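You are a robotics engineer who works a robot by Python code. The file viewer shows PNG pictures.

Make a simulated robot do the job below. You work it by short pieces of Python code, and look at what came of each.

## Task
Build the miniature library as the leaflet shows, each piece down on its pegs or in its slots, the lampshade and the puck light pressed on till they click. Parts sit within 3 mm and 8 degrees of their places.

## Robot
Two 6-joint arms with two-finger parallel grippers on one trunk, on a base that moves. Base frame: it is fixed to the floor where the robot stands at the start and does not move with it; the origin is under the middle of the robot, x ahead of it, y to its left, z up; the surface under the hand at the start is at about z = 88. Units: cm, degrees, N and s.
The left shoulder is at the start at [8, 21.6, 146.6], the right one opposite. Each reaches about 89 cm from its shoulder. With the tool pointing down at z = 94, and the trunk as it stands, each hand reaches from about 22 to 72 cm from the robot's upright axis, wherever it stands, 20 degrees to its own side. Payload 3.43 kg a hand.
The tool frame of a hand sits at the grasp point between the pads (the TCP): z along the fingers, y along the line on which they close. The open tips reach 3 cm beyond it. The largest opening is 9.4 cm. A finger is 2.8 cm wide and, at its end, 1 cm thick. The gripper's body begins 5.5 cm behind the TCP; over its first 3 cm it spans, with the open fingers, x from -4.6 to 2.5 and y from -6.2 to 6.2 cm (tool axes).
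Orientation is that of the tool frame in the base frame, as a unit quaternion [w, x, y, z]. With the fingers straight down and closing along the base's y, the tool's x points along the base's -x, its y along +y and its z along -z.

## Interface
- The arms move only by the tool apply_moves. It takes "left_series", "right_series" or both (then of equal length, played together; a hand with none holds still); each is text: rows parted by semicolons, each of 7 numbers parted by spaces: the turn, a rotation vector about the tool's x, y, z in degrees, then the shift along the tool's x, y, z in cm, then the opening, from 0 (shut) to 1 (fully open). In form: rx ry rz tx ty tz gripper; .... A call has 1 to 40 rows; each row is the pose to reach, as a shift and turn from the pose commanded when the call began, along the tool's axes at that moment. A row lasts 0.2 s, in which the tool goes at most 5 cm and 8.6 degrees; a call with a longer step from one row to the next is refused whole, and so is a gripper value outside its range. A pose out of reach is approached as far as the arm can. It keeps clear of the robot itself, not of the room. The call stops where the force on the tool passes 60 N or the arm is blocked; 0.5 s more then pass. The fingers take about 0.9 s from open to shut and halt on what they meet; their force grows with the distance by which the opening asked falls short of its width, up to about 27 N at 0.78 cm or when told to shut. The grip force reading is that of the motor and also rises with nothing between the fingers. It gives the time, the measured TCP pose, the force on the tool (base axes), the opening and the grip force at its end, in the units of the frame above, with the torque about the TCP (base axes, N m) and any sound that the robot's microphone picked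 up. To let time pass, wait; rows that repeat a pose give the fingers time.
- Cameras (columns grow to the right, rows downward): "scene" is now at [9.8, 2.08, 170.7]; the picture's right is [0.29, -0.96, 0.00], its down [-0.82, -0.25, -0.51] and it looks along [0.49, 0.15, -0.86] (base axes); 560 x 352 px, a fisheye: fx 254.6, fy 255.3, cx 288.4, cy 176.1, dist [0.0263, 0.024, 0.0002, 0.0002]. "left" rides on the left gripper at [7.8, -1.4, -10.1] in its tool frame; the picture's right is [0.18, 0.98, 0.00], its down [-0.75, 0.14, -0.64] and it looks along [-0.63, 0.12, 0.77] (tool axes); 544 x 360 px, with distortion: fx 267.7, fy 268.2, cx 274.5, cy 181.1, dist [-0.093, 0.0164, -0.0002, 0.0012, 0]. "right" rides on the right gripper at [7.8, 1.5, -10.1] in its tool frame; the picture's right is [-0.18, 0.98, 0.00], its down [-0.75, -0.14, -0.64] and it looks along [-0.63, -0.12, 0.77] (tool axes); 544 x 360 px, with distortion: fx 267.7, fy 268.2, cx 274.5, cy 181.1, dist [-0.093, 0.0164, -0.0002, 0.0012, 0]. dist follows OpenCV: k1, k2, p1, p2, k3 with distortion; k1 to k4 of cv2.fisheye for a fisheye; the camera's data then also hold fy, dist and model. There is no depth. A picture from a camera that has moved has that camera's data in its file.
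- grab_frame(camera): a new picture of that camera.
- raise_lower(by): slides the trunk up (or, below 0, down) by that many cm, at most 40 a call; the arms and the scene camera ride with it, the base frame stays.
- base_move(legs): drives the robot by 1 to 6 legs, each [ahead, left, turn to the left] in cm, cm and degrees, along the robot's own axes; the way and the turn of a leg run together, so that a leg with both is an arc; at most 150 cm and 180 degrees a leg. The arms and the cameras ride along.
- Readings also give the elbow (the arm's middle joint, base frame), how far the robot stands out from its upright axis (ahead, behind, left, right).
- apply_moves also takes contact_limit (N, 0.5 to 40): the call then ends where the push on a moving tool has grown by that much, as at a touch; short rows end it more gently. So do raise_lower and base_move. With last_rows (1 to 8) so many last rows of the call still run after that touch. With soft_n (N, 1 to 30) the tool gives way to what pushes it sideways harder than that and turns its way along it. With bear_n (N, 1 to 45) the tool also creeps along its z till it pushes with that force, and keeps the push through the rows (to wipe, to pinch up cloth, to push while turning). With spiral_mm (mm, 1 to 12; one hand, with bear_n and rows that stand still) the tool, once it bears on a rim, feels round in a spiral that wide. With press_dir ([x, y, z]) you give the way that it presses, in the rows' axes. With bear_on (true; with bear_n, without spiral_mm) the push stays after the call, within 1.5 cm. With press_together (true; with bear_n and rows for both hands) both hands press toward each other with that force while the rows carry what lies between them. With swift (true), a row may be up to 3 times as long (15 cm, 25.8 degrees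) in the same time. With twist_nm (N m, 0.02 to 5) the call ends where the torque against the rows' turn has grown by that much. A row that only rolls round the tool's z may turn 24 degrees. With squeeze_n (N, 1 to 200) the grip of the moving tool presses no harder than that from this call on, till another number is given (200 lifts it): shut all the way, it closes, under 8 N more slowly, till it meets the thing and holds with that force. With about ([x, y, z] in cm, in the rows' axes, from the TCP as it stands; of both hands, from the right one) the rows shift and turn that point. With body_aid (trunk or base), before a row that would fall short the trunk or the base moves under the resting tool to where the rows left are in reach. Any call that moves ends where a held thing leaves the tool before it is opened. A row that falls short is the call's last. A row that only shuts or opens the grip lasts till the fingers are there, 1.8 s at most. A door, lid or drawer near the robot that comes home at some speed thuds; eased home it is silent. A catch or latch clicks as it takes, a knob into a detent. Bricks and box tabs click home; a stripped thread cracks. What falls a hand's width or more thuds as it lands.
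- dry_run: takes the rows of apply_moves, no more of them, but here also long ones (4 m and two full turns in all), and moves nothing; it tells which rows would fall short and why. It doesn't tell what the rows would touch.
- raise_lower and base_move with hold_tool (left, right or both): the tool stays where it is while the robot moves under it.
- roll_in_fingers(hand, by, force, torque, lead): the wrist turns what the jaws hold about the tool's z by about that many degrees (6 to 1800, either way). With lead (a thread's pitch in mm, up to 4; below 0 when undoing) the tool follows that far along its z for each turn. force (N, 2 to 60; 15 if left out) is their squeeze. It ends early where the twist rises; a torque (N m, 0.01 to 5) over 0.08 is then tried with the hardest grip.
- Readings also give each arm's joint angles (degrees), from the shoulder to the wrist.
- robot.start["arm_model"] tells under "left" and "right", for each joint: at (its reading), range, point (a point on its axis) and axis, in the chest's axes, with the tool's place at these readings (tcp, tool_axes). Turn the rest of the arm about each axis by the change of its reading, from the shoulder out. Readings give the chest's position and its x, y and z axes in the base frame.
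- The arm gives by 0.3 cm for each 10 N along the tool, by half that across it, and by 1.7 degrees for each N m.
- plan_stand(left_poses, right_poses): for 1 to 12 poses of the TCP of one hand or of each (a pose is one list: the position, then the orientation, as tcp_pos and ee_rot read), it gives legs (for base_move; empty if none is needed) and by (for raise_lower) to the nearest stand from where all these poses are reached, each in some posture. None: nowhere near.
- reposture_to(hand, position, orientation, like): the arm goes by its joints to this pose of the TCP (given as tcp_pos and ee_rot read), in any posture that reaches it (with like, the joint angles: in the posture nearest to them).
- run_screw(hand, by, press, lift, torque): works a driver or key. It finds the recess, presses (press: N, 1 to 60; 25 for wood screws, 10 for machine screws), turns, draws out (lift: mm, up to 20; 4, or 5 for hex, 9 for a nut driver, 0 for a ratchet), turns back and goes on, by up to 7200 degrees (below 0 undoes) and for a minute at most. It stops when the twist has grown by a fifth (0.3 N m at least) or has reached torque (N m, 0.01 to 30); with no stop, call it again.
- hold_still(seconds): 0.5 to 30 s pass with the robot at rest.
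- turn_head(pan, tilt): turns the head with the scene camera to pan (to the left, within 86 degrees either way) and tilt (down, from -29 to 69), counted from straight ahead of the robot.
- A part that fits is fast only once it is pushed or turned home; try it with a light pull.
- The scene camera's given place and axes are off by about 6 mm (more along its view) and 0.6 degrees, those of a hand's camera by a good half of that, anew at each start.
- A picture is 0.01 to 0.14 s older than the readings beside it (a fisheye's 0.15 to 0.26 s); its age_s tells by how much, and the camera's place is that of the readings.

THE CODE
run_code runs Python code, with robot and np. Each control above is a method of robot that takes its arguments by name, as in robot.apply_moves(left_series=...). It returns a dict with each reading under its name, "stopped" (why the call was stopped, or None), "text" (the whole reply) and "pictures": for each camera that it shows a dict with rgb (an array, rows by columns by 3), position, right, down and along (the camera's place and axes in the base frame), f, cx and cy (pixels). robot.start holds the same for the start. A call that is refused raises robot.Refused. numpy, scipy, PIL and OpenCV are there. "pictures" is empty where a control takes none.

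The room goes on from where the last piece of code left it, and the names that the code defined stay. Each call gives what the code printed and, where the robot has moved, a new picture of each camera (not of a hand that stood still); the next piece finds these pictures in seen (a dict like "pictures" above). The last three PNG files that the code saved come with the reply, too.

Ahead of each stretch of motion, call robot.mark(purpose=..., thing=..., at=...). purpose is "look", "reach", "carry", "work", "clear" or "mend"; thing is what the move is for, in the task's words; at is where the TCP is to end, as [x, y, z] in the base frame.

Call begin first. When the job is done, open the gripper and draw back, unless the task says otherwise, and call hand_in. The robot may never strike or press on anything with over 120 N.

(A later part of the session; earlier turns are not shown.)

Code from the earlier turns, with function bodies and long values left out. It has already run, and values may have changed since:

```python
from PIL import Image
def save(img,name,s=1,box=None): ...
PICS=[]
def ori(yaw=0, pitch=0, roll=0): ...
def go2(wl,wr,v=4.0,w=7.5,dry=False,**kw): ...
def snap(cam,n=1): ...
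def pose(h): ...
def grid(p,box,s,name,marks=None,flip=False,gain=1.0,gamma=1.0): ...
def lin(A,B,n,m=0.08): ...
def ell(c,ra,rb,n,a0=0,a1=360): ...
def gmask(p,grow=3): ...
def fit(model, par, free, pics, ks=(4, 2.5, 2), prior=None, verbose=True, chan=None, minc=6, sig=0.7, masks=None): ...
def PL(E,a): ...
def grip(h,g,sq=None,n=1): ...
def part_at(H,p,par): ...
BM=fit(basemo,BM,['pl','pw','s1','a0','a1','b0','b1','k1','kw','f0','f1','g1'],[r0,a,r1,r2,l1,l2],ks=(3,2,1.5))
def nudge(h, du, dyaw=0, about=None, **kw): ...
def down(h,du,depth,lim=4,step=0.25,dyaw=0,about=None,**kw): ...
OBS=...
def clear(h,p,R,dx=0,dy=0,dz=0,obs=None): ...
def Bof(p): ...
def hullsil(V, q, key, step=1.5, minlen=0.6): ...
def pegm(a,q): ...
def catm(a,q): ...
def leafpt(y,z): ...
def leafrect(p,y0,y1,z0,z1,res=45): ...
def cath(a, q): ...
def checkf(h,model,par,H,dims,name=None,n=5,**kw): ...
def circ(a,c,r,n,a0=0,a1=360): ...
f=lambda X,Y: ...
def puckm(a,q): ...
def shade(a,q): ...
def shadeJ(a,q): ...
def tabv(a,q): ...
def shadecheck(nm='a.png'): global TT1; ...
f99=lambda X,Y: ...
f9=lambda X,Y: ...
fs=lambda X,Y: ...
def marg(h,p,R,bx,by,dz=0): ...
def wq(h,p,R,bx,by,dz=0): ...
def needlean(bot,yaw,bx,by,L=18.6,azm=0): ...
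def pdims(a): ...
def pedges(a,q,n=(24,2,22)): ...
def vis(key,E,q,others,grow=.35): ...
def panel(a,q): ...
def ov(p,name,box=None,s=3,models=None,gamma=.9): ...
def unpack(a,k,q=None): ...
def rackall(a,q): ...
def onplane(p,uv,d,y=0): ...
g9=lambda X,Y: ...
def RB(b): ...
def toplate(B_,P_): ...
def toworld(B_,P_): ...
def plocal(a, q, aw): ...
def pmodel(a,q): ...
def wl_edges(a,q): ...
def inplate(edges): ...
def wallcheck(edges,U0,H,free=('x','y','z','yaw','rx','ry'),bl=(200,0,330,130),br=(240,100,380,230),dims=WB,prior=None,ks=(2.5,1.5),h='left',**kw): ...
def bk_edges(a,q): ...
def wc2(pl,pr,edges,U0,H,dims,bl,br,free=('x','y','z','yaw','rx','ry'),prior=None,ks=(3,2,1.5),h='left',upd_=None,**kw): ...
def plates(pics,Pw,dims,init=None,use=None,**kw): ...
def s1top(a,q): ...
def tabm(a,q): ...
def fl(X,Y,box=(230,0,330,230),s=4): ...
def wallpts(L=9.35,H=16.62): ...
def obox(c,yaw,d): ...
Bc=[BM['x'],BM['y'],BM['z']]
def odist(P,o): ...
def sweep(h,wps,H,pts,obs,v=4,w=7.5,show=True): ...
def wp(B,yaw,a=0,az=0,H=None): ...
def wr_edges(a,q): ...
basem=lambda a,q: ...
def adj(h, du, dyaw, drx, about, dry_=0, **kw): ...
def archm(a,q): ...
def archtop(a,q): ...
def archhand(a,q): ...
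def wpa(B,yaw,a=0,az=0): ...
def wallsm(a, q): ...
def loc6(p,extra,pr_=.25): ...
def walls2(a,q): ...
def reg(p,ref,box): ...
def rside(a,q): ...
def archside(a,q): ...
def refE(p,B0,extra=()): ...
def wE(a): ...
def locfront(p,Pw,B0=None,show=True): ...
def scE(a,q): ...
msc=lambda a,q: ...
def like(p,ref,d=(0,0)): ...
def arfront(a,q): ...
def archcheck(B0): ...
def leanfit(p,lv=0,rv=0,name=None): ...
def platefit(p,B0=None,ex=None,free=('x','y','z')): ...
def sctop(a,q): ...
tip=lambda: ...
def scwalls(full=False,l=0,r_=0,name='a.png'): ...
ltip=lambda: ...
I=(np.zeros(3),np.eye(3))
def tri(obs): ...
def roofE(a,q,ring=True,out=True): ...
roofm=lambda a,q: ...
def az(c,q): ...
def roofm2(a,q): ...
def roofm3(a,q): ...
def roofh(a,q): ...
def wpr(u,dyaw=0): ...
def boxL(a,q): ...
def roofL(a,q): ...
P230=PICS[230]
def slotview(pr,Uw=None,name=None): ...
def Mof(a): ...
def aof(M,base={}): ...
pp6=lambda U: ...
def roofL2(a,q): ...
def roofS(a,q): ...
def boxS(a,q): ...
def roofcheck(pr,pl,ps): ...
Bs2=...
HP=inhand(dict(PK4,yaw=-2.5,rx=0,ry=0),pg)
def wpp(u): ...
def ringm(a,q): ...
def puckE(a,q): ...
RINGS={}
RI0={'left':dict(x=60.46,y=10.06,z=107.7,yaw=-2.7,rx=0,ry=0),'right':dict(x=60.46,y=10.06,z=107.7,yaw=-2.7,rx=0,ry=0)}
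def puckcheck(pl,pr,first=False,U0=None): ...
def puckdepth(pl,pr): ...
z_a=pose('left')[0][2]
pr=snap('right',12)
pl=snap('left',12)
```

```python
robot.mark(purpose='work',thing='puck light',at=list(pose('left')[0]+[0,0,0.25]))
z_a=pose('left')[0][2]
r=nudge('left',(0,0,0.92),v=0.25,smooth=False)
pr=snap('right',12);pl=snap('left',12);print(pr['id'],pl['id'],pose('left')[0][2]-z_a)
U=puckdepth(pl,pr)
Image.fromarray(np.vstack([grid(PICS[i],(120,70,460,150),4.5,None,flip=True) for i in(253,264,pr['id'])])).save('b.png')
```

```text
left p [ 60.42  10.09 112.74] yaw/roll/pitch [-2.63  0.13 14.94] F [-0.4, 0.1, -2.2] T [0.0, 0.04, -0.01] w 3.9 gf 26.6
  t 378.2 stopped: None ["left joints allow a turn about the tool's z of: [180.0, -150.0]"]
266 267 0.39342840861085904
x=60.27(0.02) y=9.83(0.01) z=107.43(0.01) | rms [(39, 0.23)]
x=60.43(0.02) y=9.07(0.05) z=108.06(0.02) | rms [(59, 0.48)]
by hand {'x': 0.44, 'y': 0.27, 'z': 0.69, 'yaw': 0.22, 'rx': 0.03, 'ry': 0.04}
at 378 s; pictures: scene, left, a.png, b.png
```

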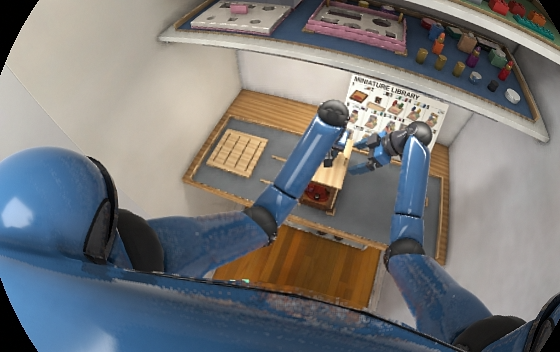

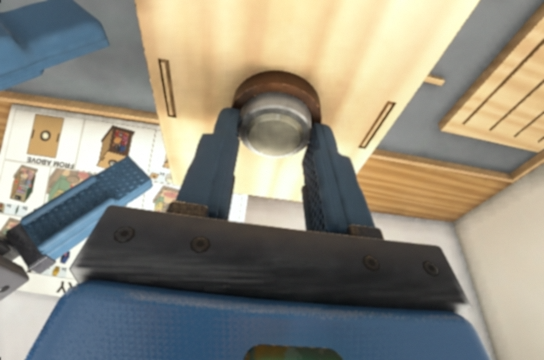

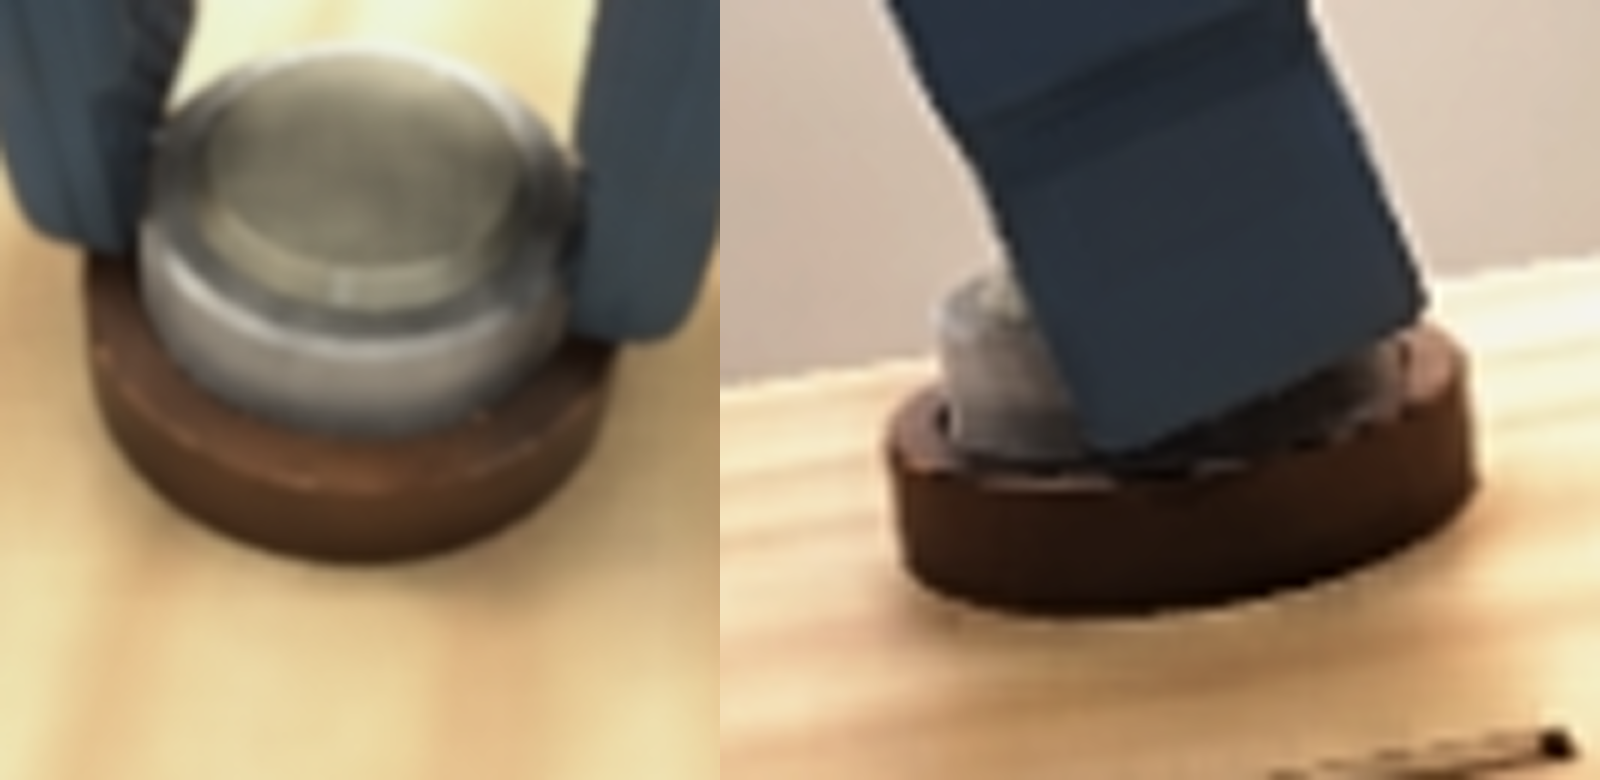

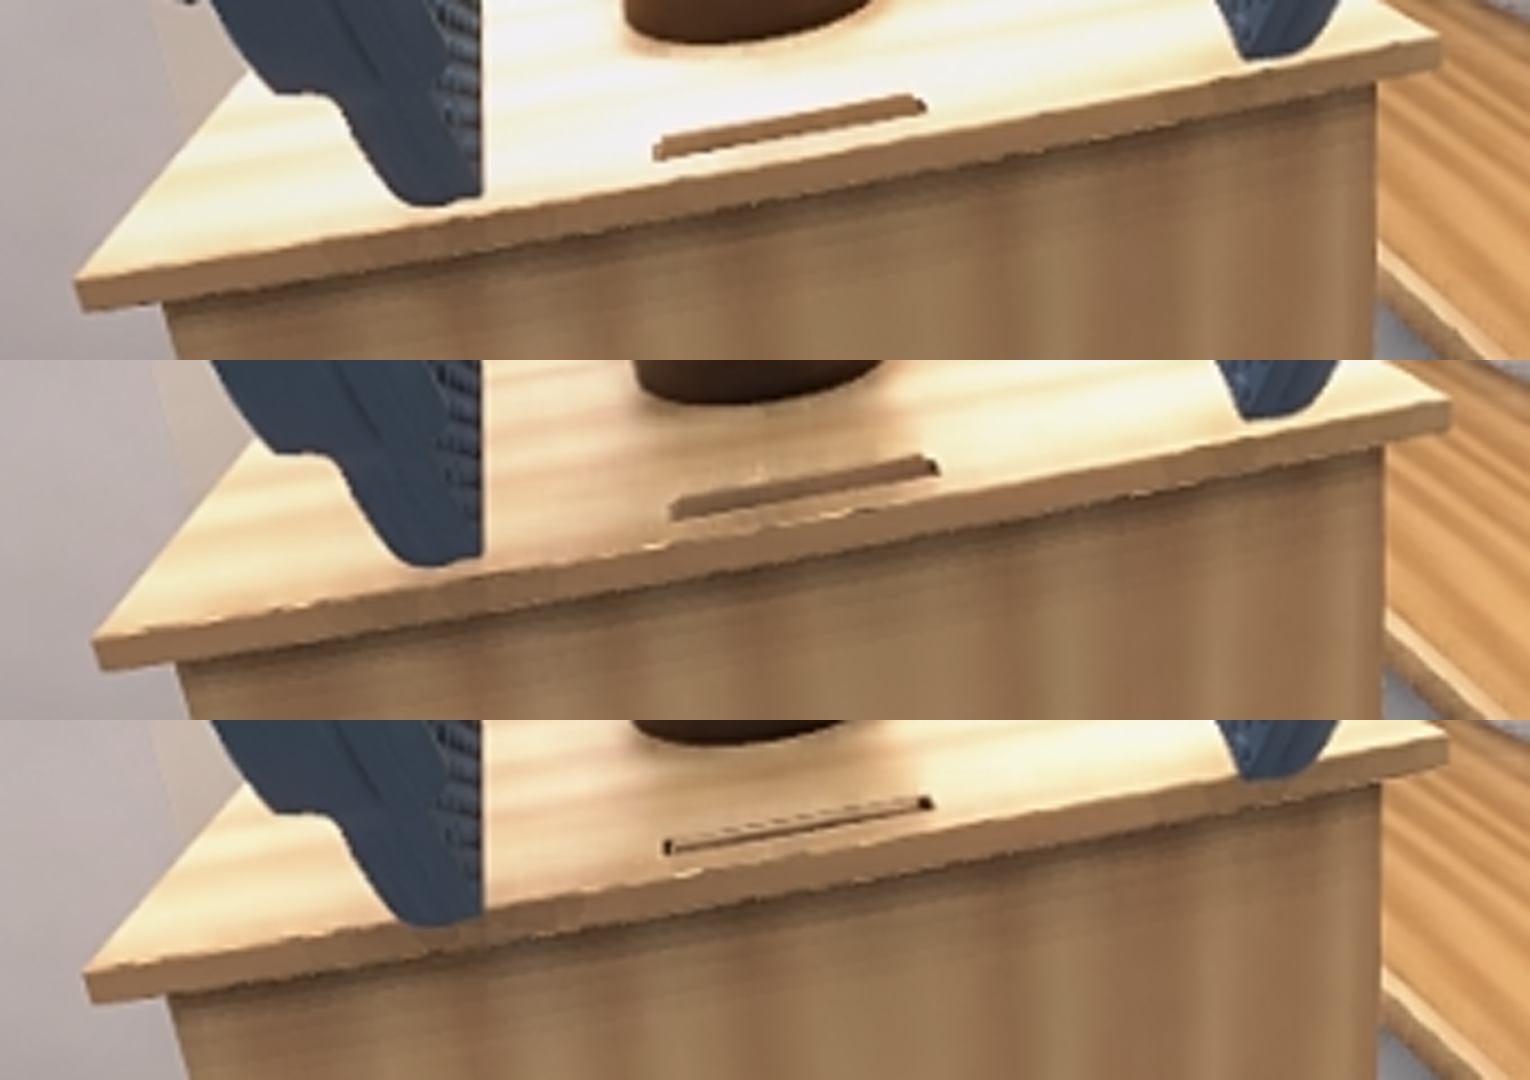

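```python
z_a=pose('left')[0][2]
robot.mark(purpose='work',thing='roof',at=list(pose('left')[0]-[0,0,0.4]))
r=down('left',(-0.05,0),0.85,lim=6,step=0.15)
pr=snap('right',12);pl=snap('left',12);print(pr['id'],pl['id'],pose('left')[0][2]-z_a)
U=puckdepth(pl,pr)
Image.fromarray(np.vstack([grid(PICS[i],(120,70,460,150),4.5,None,flip=True) for i in(253,pr['id'])])).save('b.png')
```

```text
left p [ 60.19  10.1  112.25] yaw/roll/pitch [-2.58  0.15 15.08] F [0.6, 0.0, 1.2] T [-0.05, -0.01, 0.01] w 3.9 gf 26.9
  t 379.9 stopped: stopped in row 6 (left hand): the force on the tool changed by as much as was asked; the commanded pose now lies on the row's line, as far along as the tool got ["left joints allow a turn about the tool's z of: [180.0, -150.0]", "stopped in row 6 (left hand): the force on the tool changed by as much as was asked; the commanded pose now lies on the row's line, as far along as the tool got"]
268 269 -0.49497375723073844
x=60.56(0.01) y=10.09(0.01) z=107.50(0.01) | rms [(84, 0.14)]
x=60.26(0.01) y=10.23(0.03) z=107.70(0.01) | rms [(111, 0.29)]
by hand {'x': -0.06, 'y': -0.0, 'z': 0.12, 'yaw': 0.27, 'rx': 0.04, 'ry': -0.1}
at 380 s; pictures: scene, left, a.png, b.png
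```

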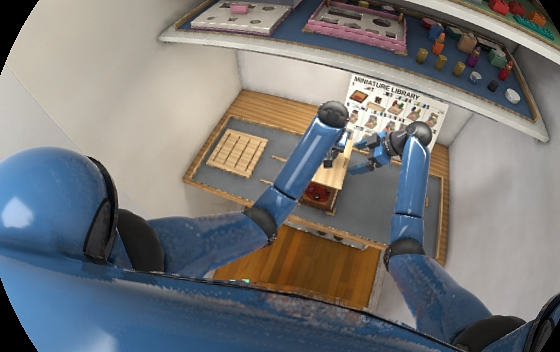

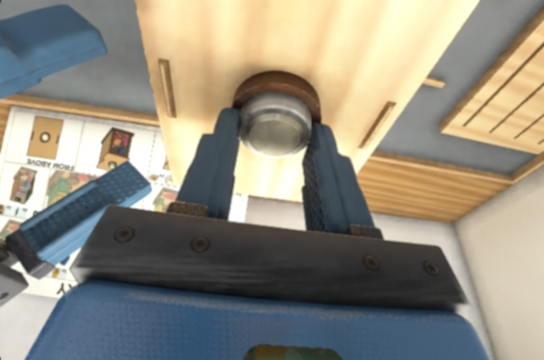

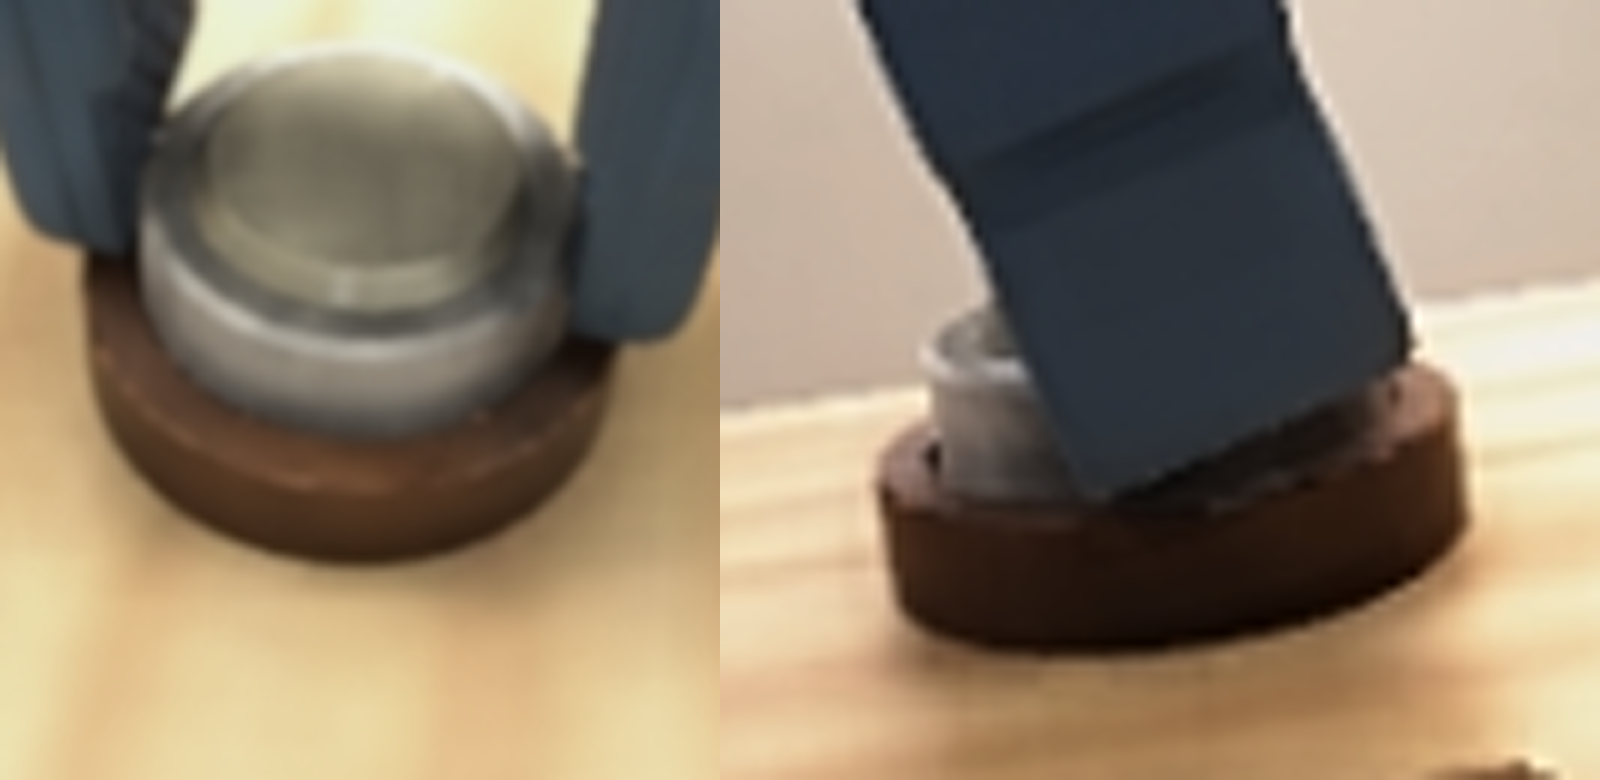

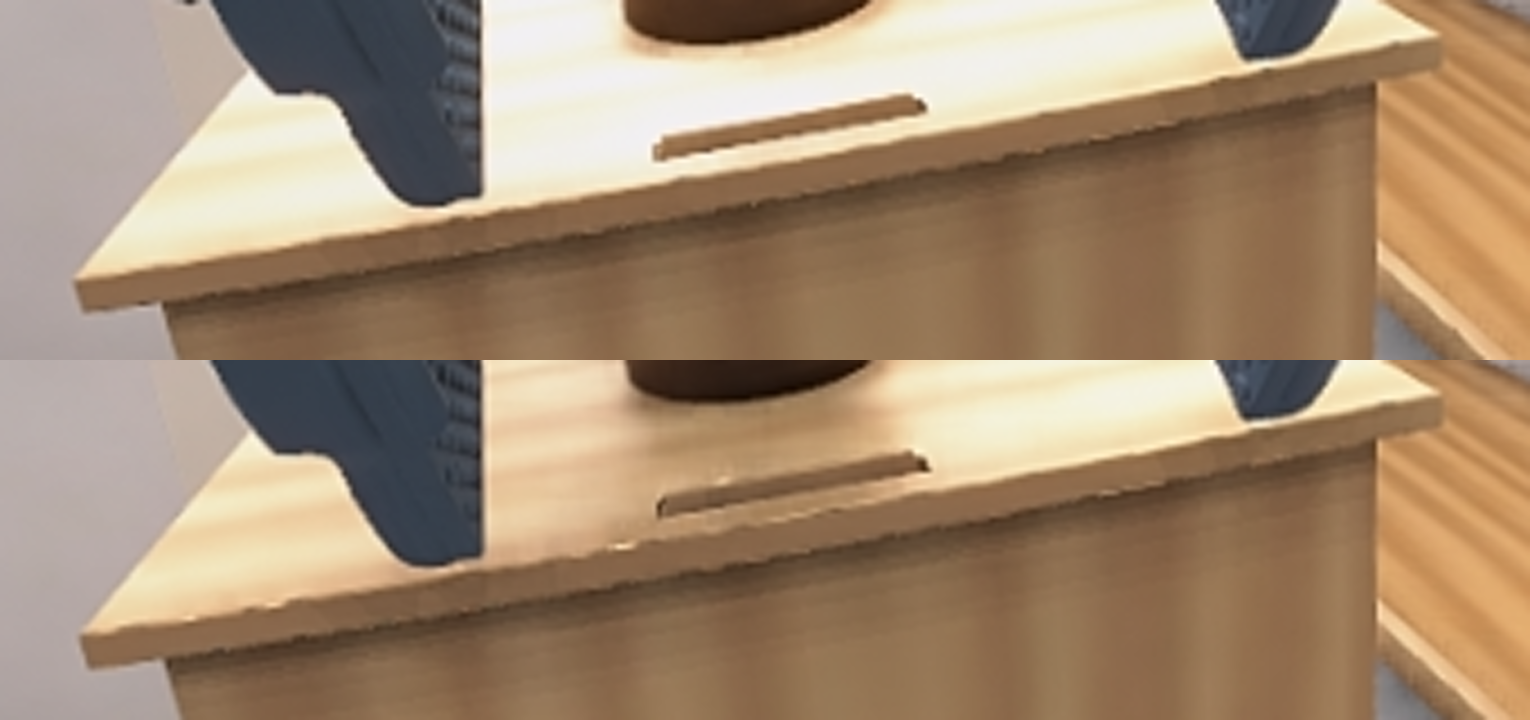

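```python
pL,RL=pose('left');pR,RR=pose('right')
for P,y,pi in (((42,16,106),-15,35),((41,18,104),-20,30),((40,15,104),-12,35),((42,20,105),-25,30)): clear('left',P,ori(y,pi),obs={'shelf':OBS['shelf']})
wl=[(pL+[-0.3,0,1.6],RL,0.62),(pL+[-6,1.5,1.9],ori(-5,21),0.8),((45,14.5,112.5),ori(-11,30),1.0),((41,16.5,105.5),ori(-16,32),1.0)]
wr=[(pR+[0.8,-2,0],RR),((64.5,-6,111.3),ori(100,37)),((67,-9,110),ori(110,35))]
r=go2(wl,wr,v=3.0,dry=True)
hp=np.array([(x,s*y,z) for x in(-1.4,1.4) for s in(-1,1) for y in(2.9,5.7) for z in(3,0)]+[(x,s*6.2,-5.5) for x in(-4.6,2.5) for s in(-1,1)]+[(7.8,0,-9)])
OB7={'roof':obox(Bc,-2.7,(-10.1,10.1,-7.3,7.3,0,17.5))}
sweep('left',wl,I,hp,OB7,v=3.0);sweep('right',wr,I,hp,OB7,v=3.0);
for w in wl: clear('left',*w[:2],obs={'shelf':OBS['shelf']})
for w in wr: clear('right',*w[:2])
```

```text
left [ 42  16 106] err 0.00 [-22. -18.   0. 129.  -4. -76.   6.] {'shelf': 31.7}
left [ 41  18 104] err 0.00 [-15. -19.   0. 127.   2. -79.  -5.] {'shelf': 31.7}
left [ 40  15 104] err 0.00 [-28. -21.   0. 127.  -9. -72.  16.] {'shelf': 34.6}
left [ 42  20 105] err 0.00 [ -8. -17.   0. 128.   9. -82. -16.] {'shelf': 30.1}
12 every row is in reach
11 {'roof': (1.2, 0)}
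5 {'roof': (2.7, 0)}
left [ 59.9  10.1 113.8] err 0.00 [ -21.   27.    0.   95.   -5. -108.   16.] {'shelf': 6.4}
left [ 54.2  11.6 114.1] err 0.00 [ -22.   16.    0.  112.   -6. -108.   14.] {'shelf': 12.5}
left [ 45.   14.5 112.5] err 0.00 [-23.  -5.   0. 132.  -6. -97.  10.] {'shelf': 24.4}
left [ 41.   16.5 105.5] err 0.00 [-21. -19.   0. 129.  -2. -79.   4.] {'shelf': 31.8}
right [ 61.4  -2.3 112.1] err 0.00 [  -1.   29.    0.   82.   39. -104.  -74.] {'shelf': 10.7, 'side': 61.5, 'back': 52.4, 'leaf': 23.2}
right [ 64.5  -6.  111.3] err 0.00 [   3.   39.    0.   63.   38. -107.  -93.] {'shelf': 11.3, 'side': 64.7, 'back': 55.6, 'leaf': 18.2}
right [ 67  -9 110] err 0.00 [   4.   50.    0.   40.   33. -104. -110.] {'shelf': 10.7, 'side': 66.7, 'back': 57.5, 'leaf': 14.2}
at 380 s; pictures: scene
```

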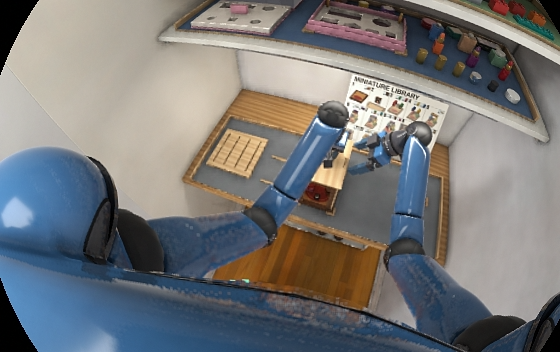

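```python
robot.mark(purpose='clear',thing='puck light',at=[41,16.5,105.5])
grip('left',0.6)
r=go2(wl,wr,v=2.6)
pr=snap('right',10);pl=snap('left',10);ps=snap('scene',10);print(pr['id'],pl['id'],ps['id'])
save(pl['rgb'][::-1,::-1],'a.png',2.6);save(pr['rgb'][::-1,::-1],'b.png',2.6);grid(ps,(270,105,385,225),8,'c.png');
```

```text
left p [ 60.22  10.1  112.2 ] yaw/roll/pitch [-2.58  0.16 15.04] F [0.0, -0.5, -0.4] T [0.01, -0.02, -0.02] w 5.6 gf 0.0
  t 380.6 stopped: None ["left joints allow a turn about the tool's z of: [180.0, -150.0]"]
left p [ 40.96  16.44 105.53] yaw/roll/pitch [-16.33  -0.24  32.31] F [-0.3, -0.2, 0.2] T [-0.02, 0.01, 0.0] w 9.43 gf 0.1
right p [ 67.25  -8.93 110.18] yaw/roll/pitch [109.85   0.26  35.12] F [-0.2, -1.0, -0.1] T [0.02, -0.01, 0.04] w 9.34 gf 0.1
  t 383.6 stopped: None ["left joints allow a turn about the tool's z of: [170.0, -160.0]", "right joints allow a turn about the tool's z of: [280.0, -60.0]"]
270 271 272
at 384 s; pictures: scene, right, left, a.png, b.png, c.png
```

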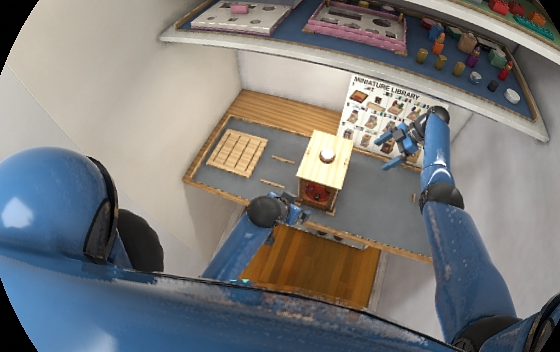

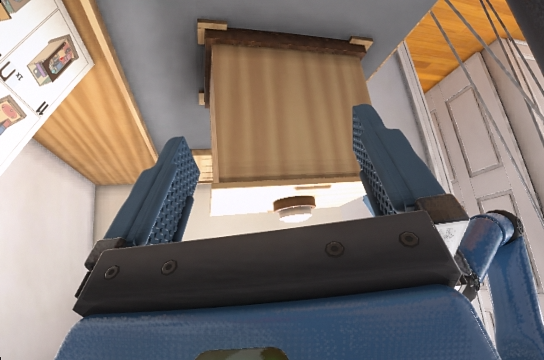

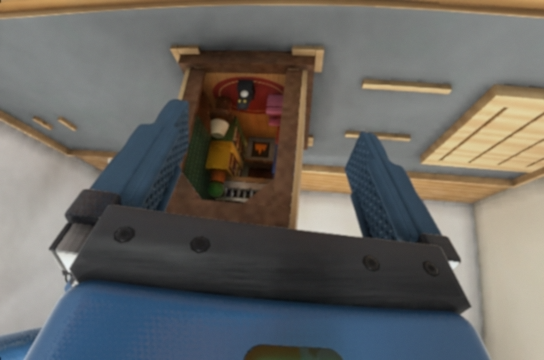

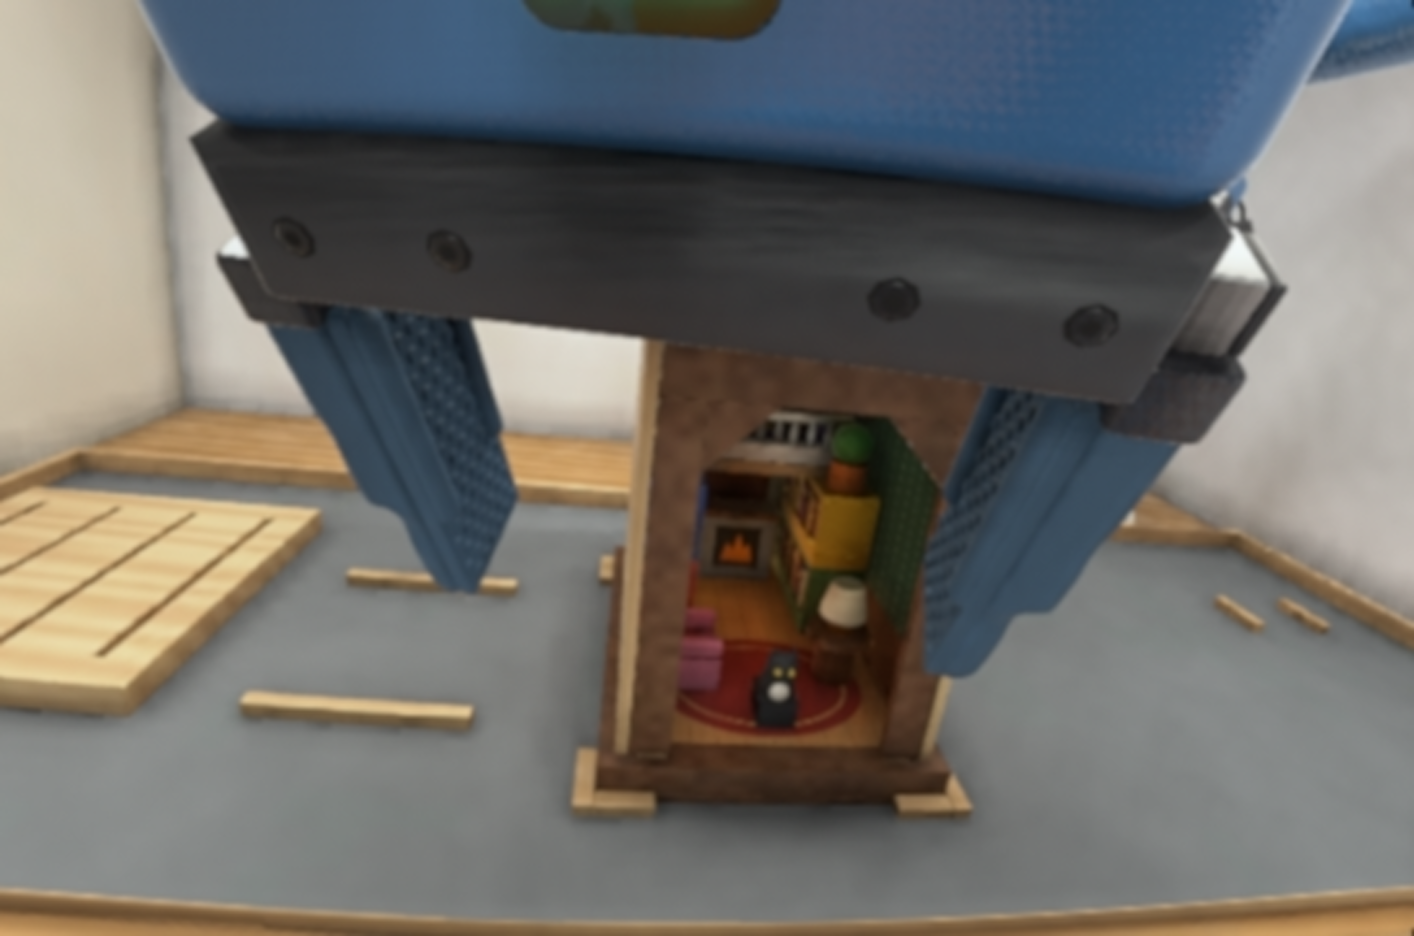

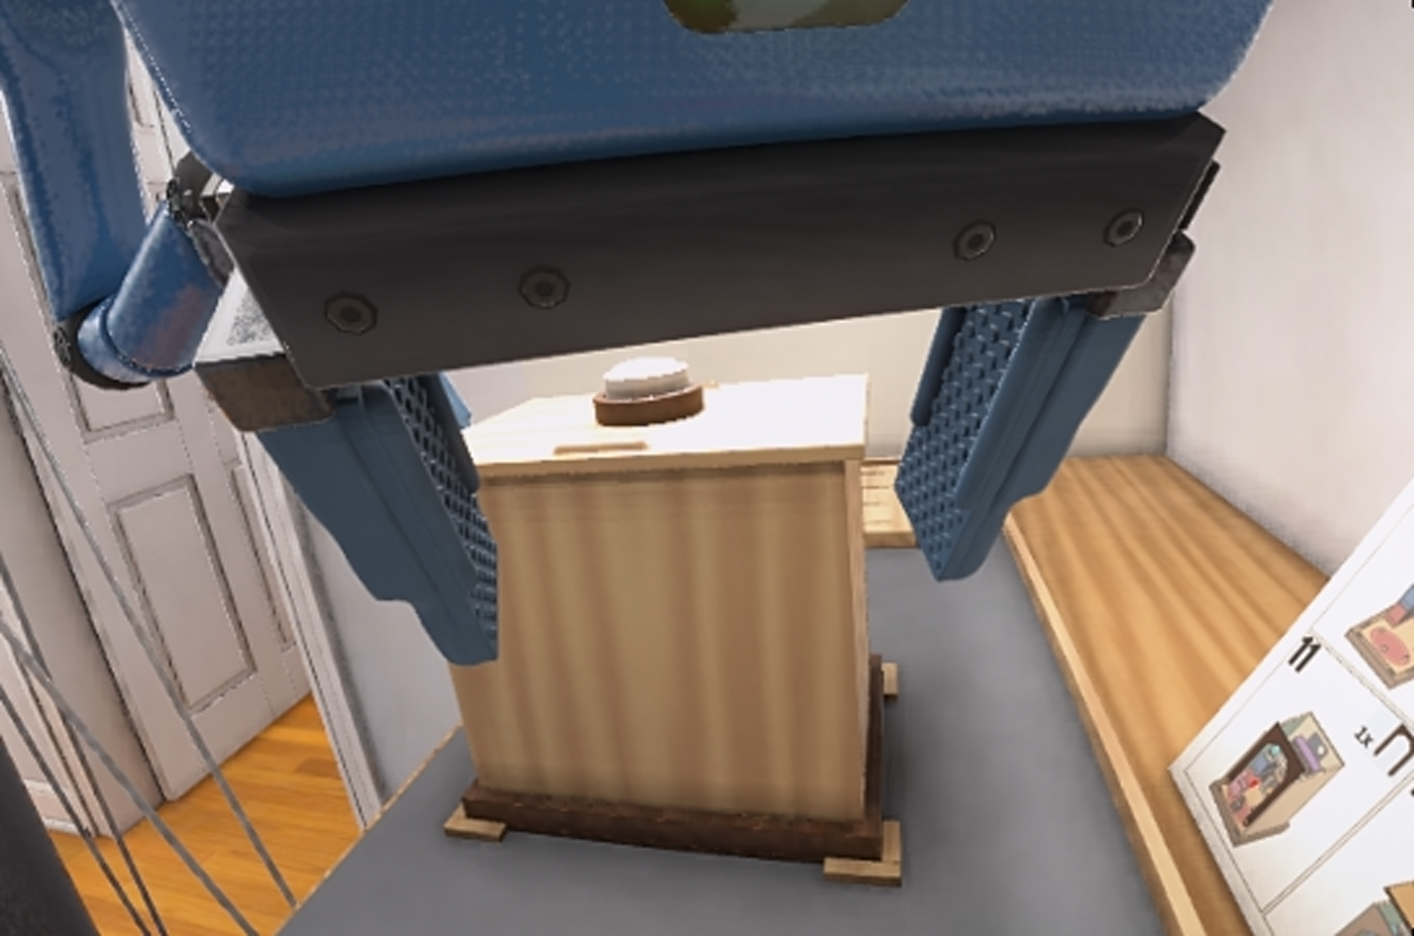

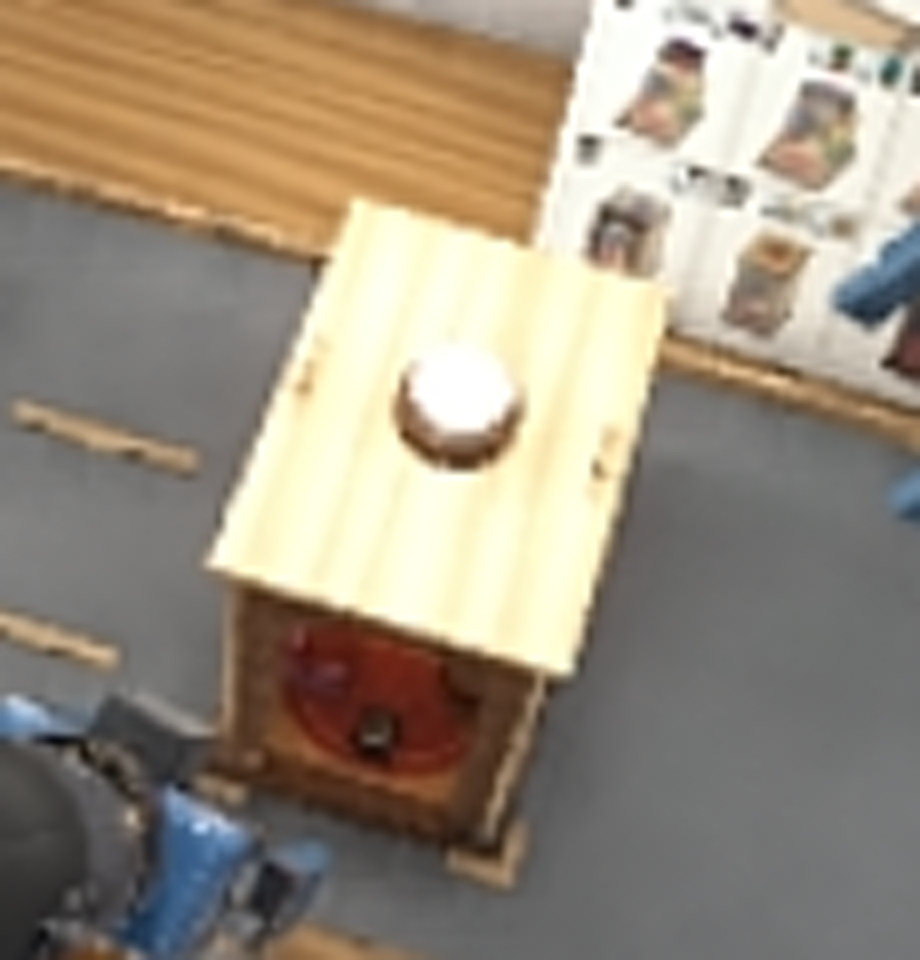

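```python
def finalE(a,q):
    H=16.6;E=[];lv=a['lv'];ru=a['ru']
    if q['cam']=='left':
        E+=[lin((-10.12,-4.3,-1.8),(-10.12,4.3,-1.8),14,0),lin((-9.5,7.3,-1.8),(5,7.3,-1.8),8,0)[3:],lin((-10.12,7.3,-.1),(-10.12,7.3,-1.1),3,0),lin((-10.12,-7.3,-.1),(-10.12,-7.3,-1.1),3,0),lin((-8.65,-4,0),(-8.65,4,0),14,0)]
        E+=[lin((-9.35,6.1+lv*.05,.8),(-9.35,6.1+lv*.95,H-.8),24,0),lin((-9.35,-6.6+lv*.03,.5),(-9.35,-6.6+lv*.2,3.3),5,0)]
        au=a['au'];E+=[lin((-9.35+au*.1,4.44,1.6),(-9.35+au*.68,4.44,11.3),16,0),lin((-8.95+au*.88,-1.6,14.5),(-8.95+au*.88,1.6,14.5),8,0)]
        E+=[ell((-4.33,0,0),3.8,4.97,26,110,250)]
    else:
        E+=[lin((-6.5,-7.3,-1.8),(6.5,-7.3,-1.8),20,0),lin((10.12,-7.3,-.1),(10.12,-7.3,-1.1),4,0),lin((-10.12,-7.3,-.1),(-10.12,-7.3,-1.1),4,0),lin((10.12,-4,-1.8),(10.12,4,-1.8),8,0),lin((10.12,-6.8,0),(10.12,6.8,0),10,0)]
        E+=[lin((-9.35,-6.6+lv*.03,.5),(-9.35,-6.6+lv*.4,6.5),10,0)]
        z=a['rz'];E+=[lin((10.07+ru,-7+lv,z),(10.07+ru,7+lv,z),14,0),lin((-2,-7.3+lv,z),(9.8,-7.3+lv,z),20,0),lin((4,7.3+lv,z),(9.8,7.3+lv,z),10,0),lin((9.35+ru,6.6+lv*.3,5),(9.35+ru,6.6+lv*.75,12.5),10,0)]
    return PL(np.vstack(E),a)
Fl=fit(finalE,dict(BM,lv=0,ru=0,au=0,rz=17.12),['x','y','z','yaw'],[pl],ks=(5,3,2),prior={'x':.3,'y':.3,'z':.3,'yaw':.5},minc=4,masks=[gmask(pl,1)])
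Fl=fit(finalE,Fl,['x','y','z','yaw','lv','au'],[pl],ks=(2,1.2),prior={'x':.3,'y':.3,'z':.2,'yaw':.5},minc=4,masks=[gmask(pl,1)])
Fr=fit(finalE,dict(BM,lv=0,ru=0,au=0,rz=17.12),['x','y','z','yaw'],[pr],ks=(5,3,2),prior={'x':.3,'y':.3,'z':.3,'yaw':.5},minc=4,masks=[gmask(pr,1)])
Fr=fit(finalE,Fr,['x','y','z','yaw','ru','rz'],[pr],ks=(2,1.2),prior={'x':.3,'y':.3,'z':.2,'yaw':.5},minc=4,masks=[gmask(pr,1)])
ov(pl,'a.png',(160,35,335,235),6,[(finalE,Fl)],gamma=.7)
Image.fromarray(np.hstack([ov(pr,None,(190,10,390,230),5,[(finalE,Fr)],gamma=.9),grid(pr,(190,10,250,230),5,None,flip=True)])).save('b.png')
Qs=like(ps,P230,reg(ps,P230,(130,150,200,215))[0]);ms=lambda a,q:roofS(aof(Mof(Bs2)@Mof(a),a),q)
Us=fit(ms,dict(x=0,y=0,z=17.12,yaw=0,rx=0,ry=0),['x','y','yaw'],[Qs],ks=(2,1.2,1))
save(ps,'c.png',2.5)
```

```text
x=60.49(0.04) y=9.95(0.03) z=90.47(0.03) yaw=-2.76(0.15) | rms [(113, 0.32)]
x=60.42(0.04) y=9.97(0.03) z=90.55(0.04) yaw=-2.75(0.14) lv=0.00(0.03) au=-0.51(0.18) | rms [(114, 0.24)]
x=60.45(0.01) y=10.35(0.02) z=90.68(0.02) yaw=-2.69(0.14) | rms [(110, 0.36)]
x=60.41(0.02) y=10.35(0.04) z=90.71(0.05) yaw=-2.71(0.14) ru=0.06(0.03) rz=17.08(0.04) | rms [(103, 0.23)]
x=0.11(0.03) y=0.18(0.03) yaw=-0.16(0.26) | rms [(70, 0.06)]
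at 384 s; pictures: a.png, b.png, c.png
```

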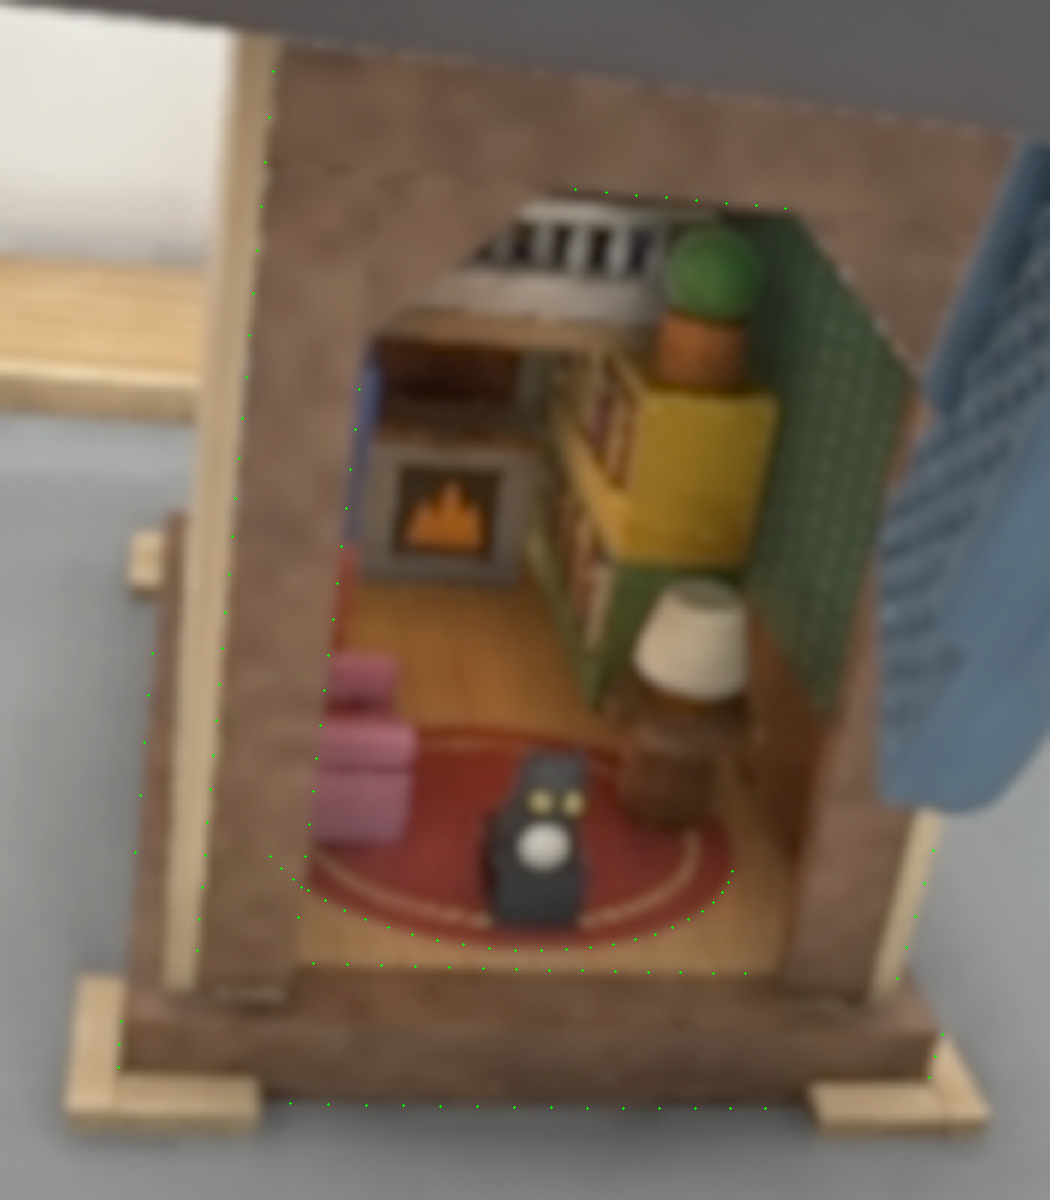

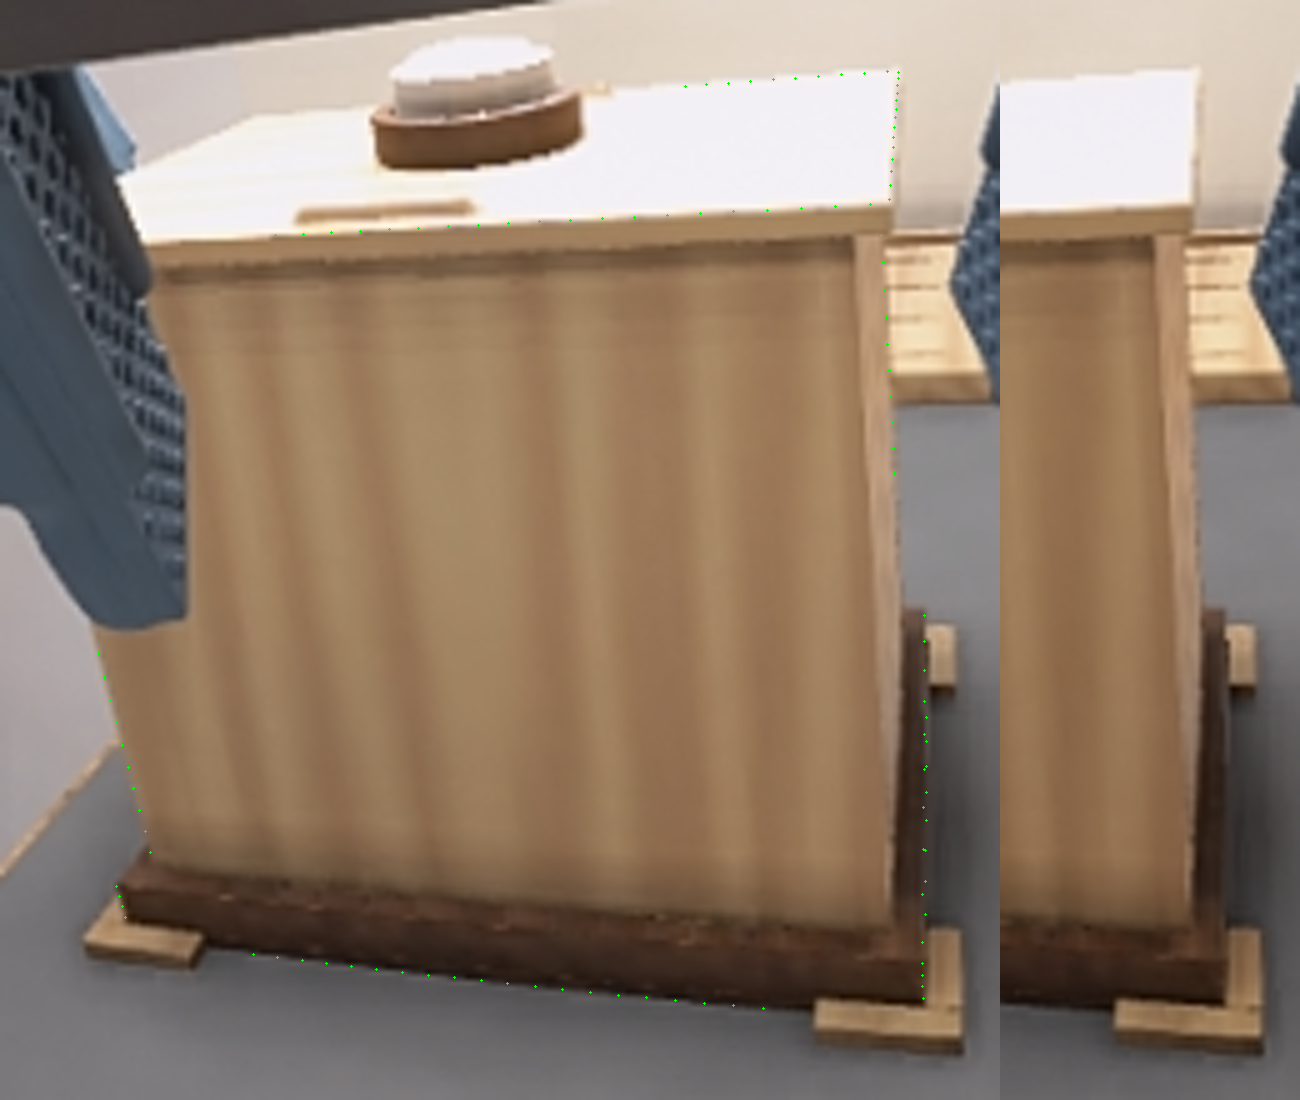

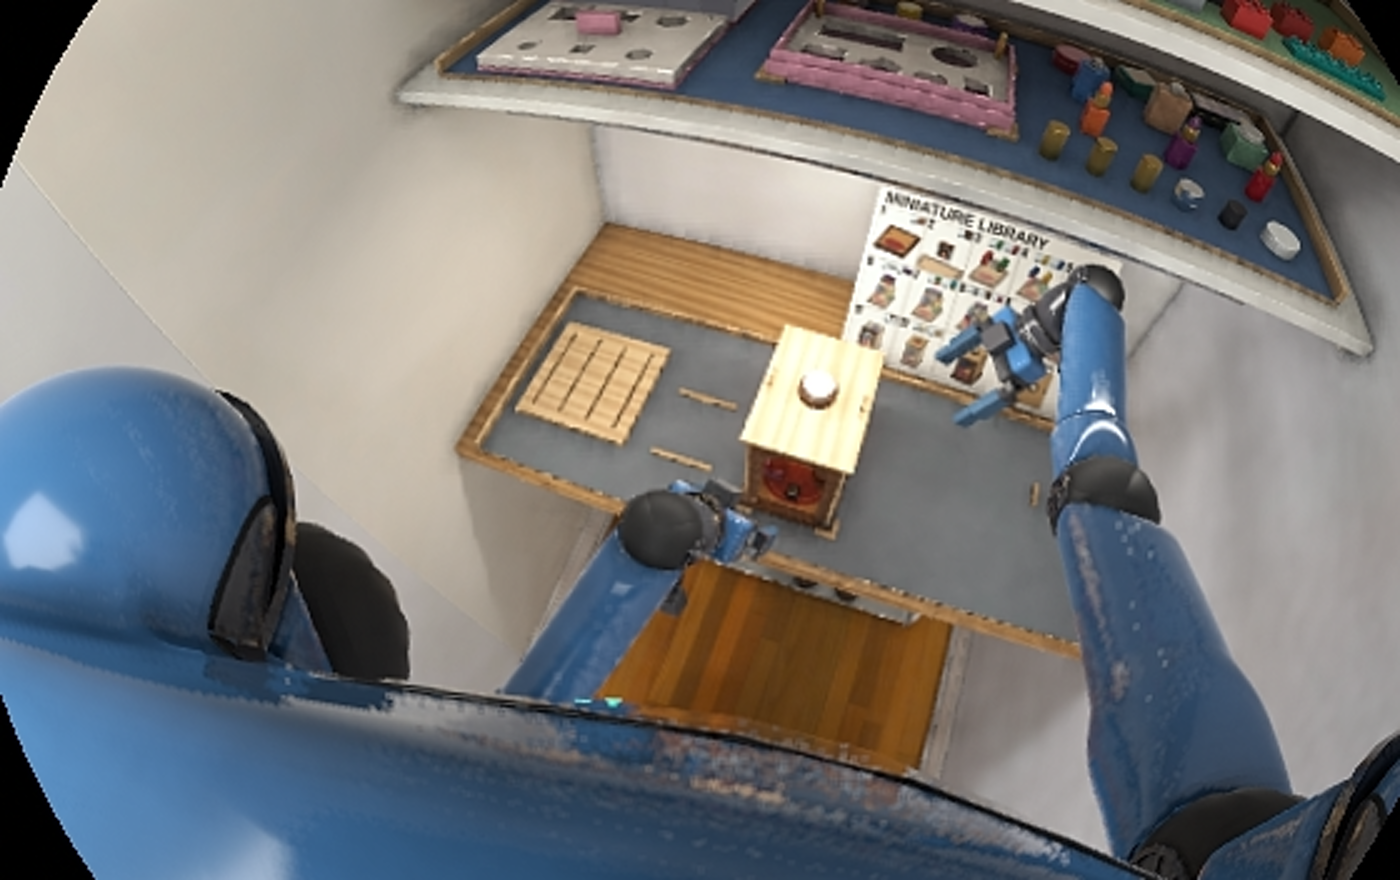

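```python
def arS(a,q):
    au=a['au'];f=lambda z,t=-.2:-9.15+t+au*z/16.4
    E=[lin((f(14.5),-1.6,14.5),(f(14.5),1.6,14.5),12,0)]+[lin((f(14.2),s*2.2,14.2),(f(12.3),s*4.1,12.3),8,0) for s in(-1,1)]
    if a['top']: E+=[lin((f(16.44,.2),-5,16.44),(f(16.44,.2),5,16.44),24,0)]
    return PL(np.vstack(E),Bs2)
ims=[]
for i,top_ in((225,0),(230,0),(237,0),(255,0),(272,0)):
    P=PICS[i];Q=like(P,P230,reg(P,P230,(440,200,470,260))[0]*0+reg(P,P230,(320,203,338,218))[0])
    print(i,Q['cx']-P['cx'],Q['cy']-P['cy'],end=' ');S_=fit(arS,dict(au=0,top=top_),['au'],[Q],ks=(2,1.2,1),minc=3)
    ims.append(grid(P,(295,165,345,220),6,None,gamma=.7))
fit(arS,dict(au=0,top=1),['au'],[P230],ks=(2,1.2,1),minc=3)
Image.fromarray(np.hstack(ims)).save('a.png')
Image.fromarray(np.hstack([grid(PICS[i],(390,0,450,100),6,None,flip=True,gamma=.8) for i in(253,258,264,268)])).save('b.png')
grid(pl,(170,55,325,90),10,'c.png',flip=True,gamma=.6);
```

```text
225 -0.04260254 0.22535706 au=0.22(0.05) | rms [(28, 0.16)]
230 0.0 0.0 au=0.14(0.05) | rms [(28, 0.21)]
237 0.07745361 0.17364502 au=0.21(0.05) | rms [(28, 0.23)]
255 -0.1737976 0.054122925 au=-0.10(0.08) | rms [(13, 0.17)]
Traceback (most recent call last):
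  File "code271", line 8, in <module>
    P=PICS[i];Q=like(P,P230,reg(P,P230,(440,200,470,260))[0]*0+reg(P,P230,(320,203,338,218))[0])
                            ~~~^^^^^^^^^^^^^^^^^^^^^^^^^^
  File "code216", line 3, in reg
    M=np.eye(2,3,dtype=np.float32);cc,M=cv2.findTransformECC(g(ref),g(p),M,cv2.MOTION_TRANSLATION,(3,100,1e-6),None,1);return M[:,2],cc
                                        ~~~~~~~~~~~~~~~~~~~~^^^^^^^^^^^^^^^^^^^^^^^^^^^^^^^^^^^^^^^^^^^^^^^^^^^^^^^^^^
cv2.error: OpenCV(4.12.0) /io/opencv/modules/video/src/ecc.cpp:589: error: (-7:Iterations do not converge) The algorithm stopped before its convergence. The correlation is going to be minimized. Images may be uncorrelated or non-overlapped in function 'findTransformECC'
at 384 s; pictures: none, as the robot has not moved
```

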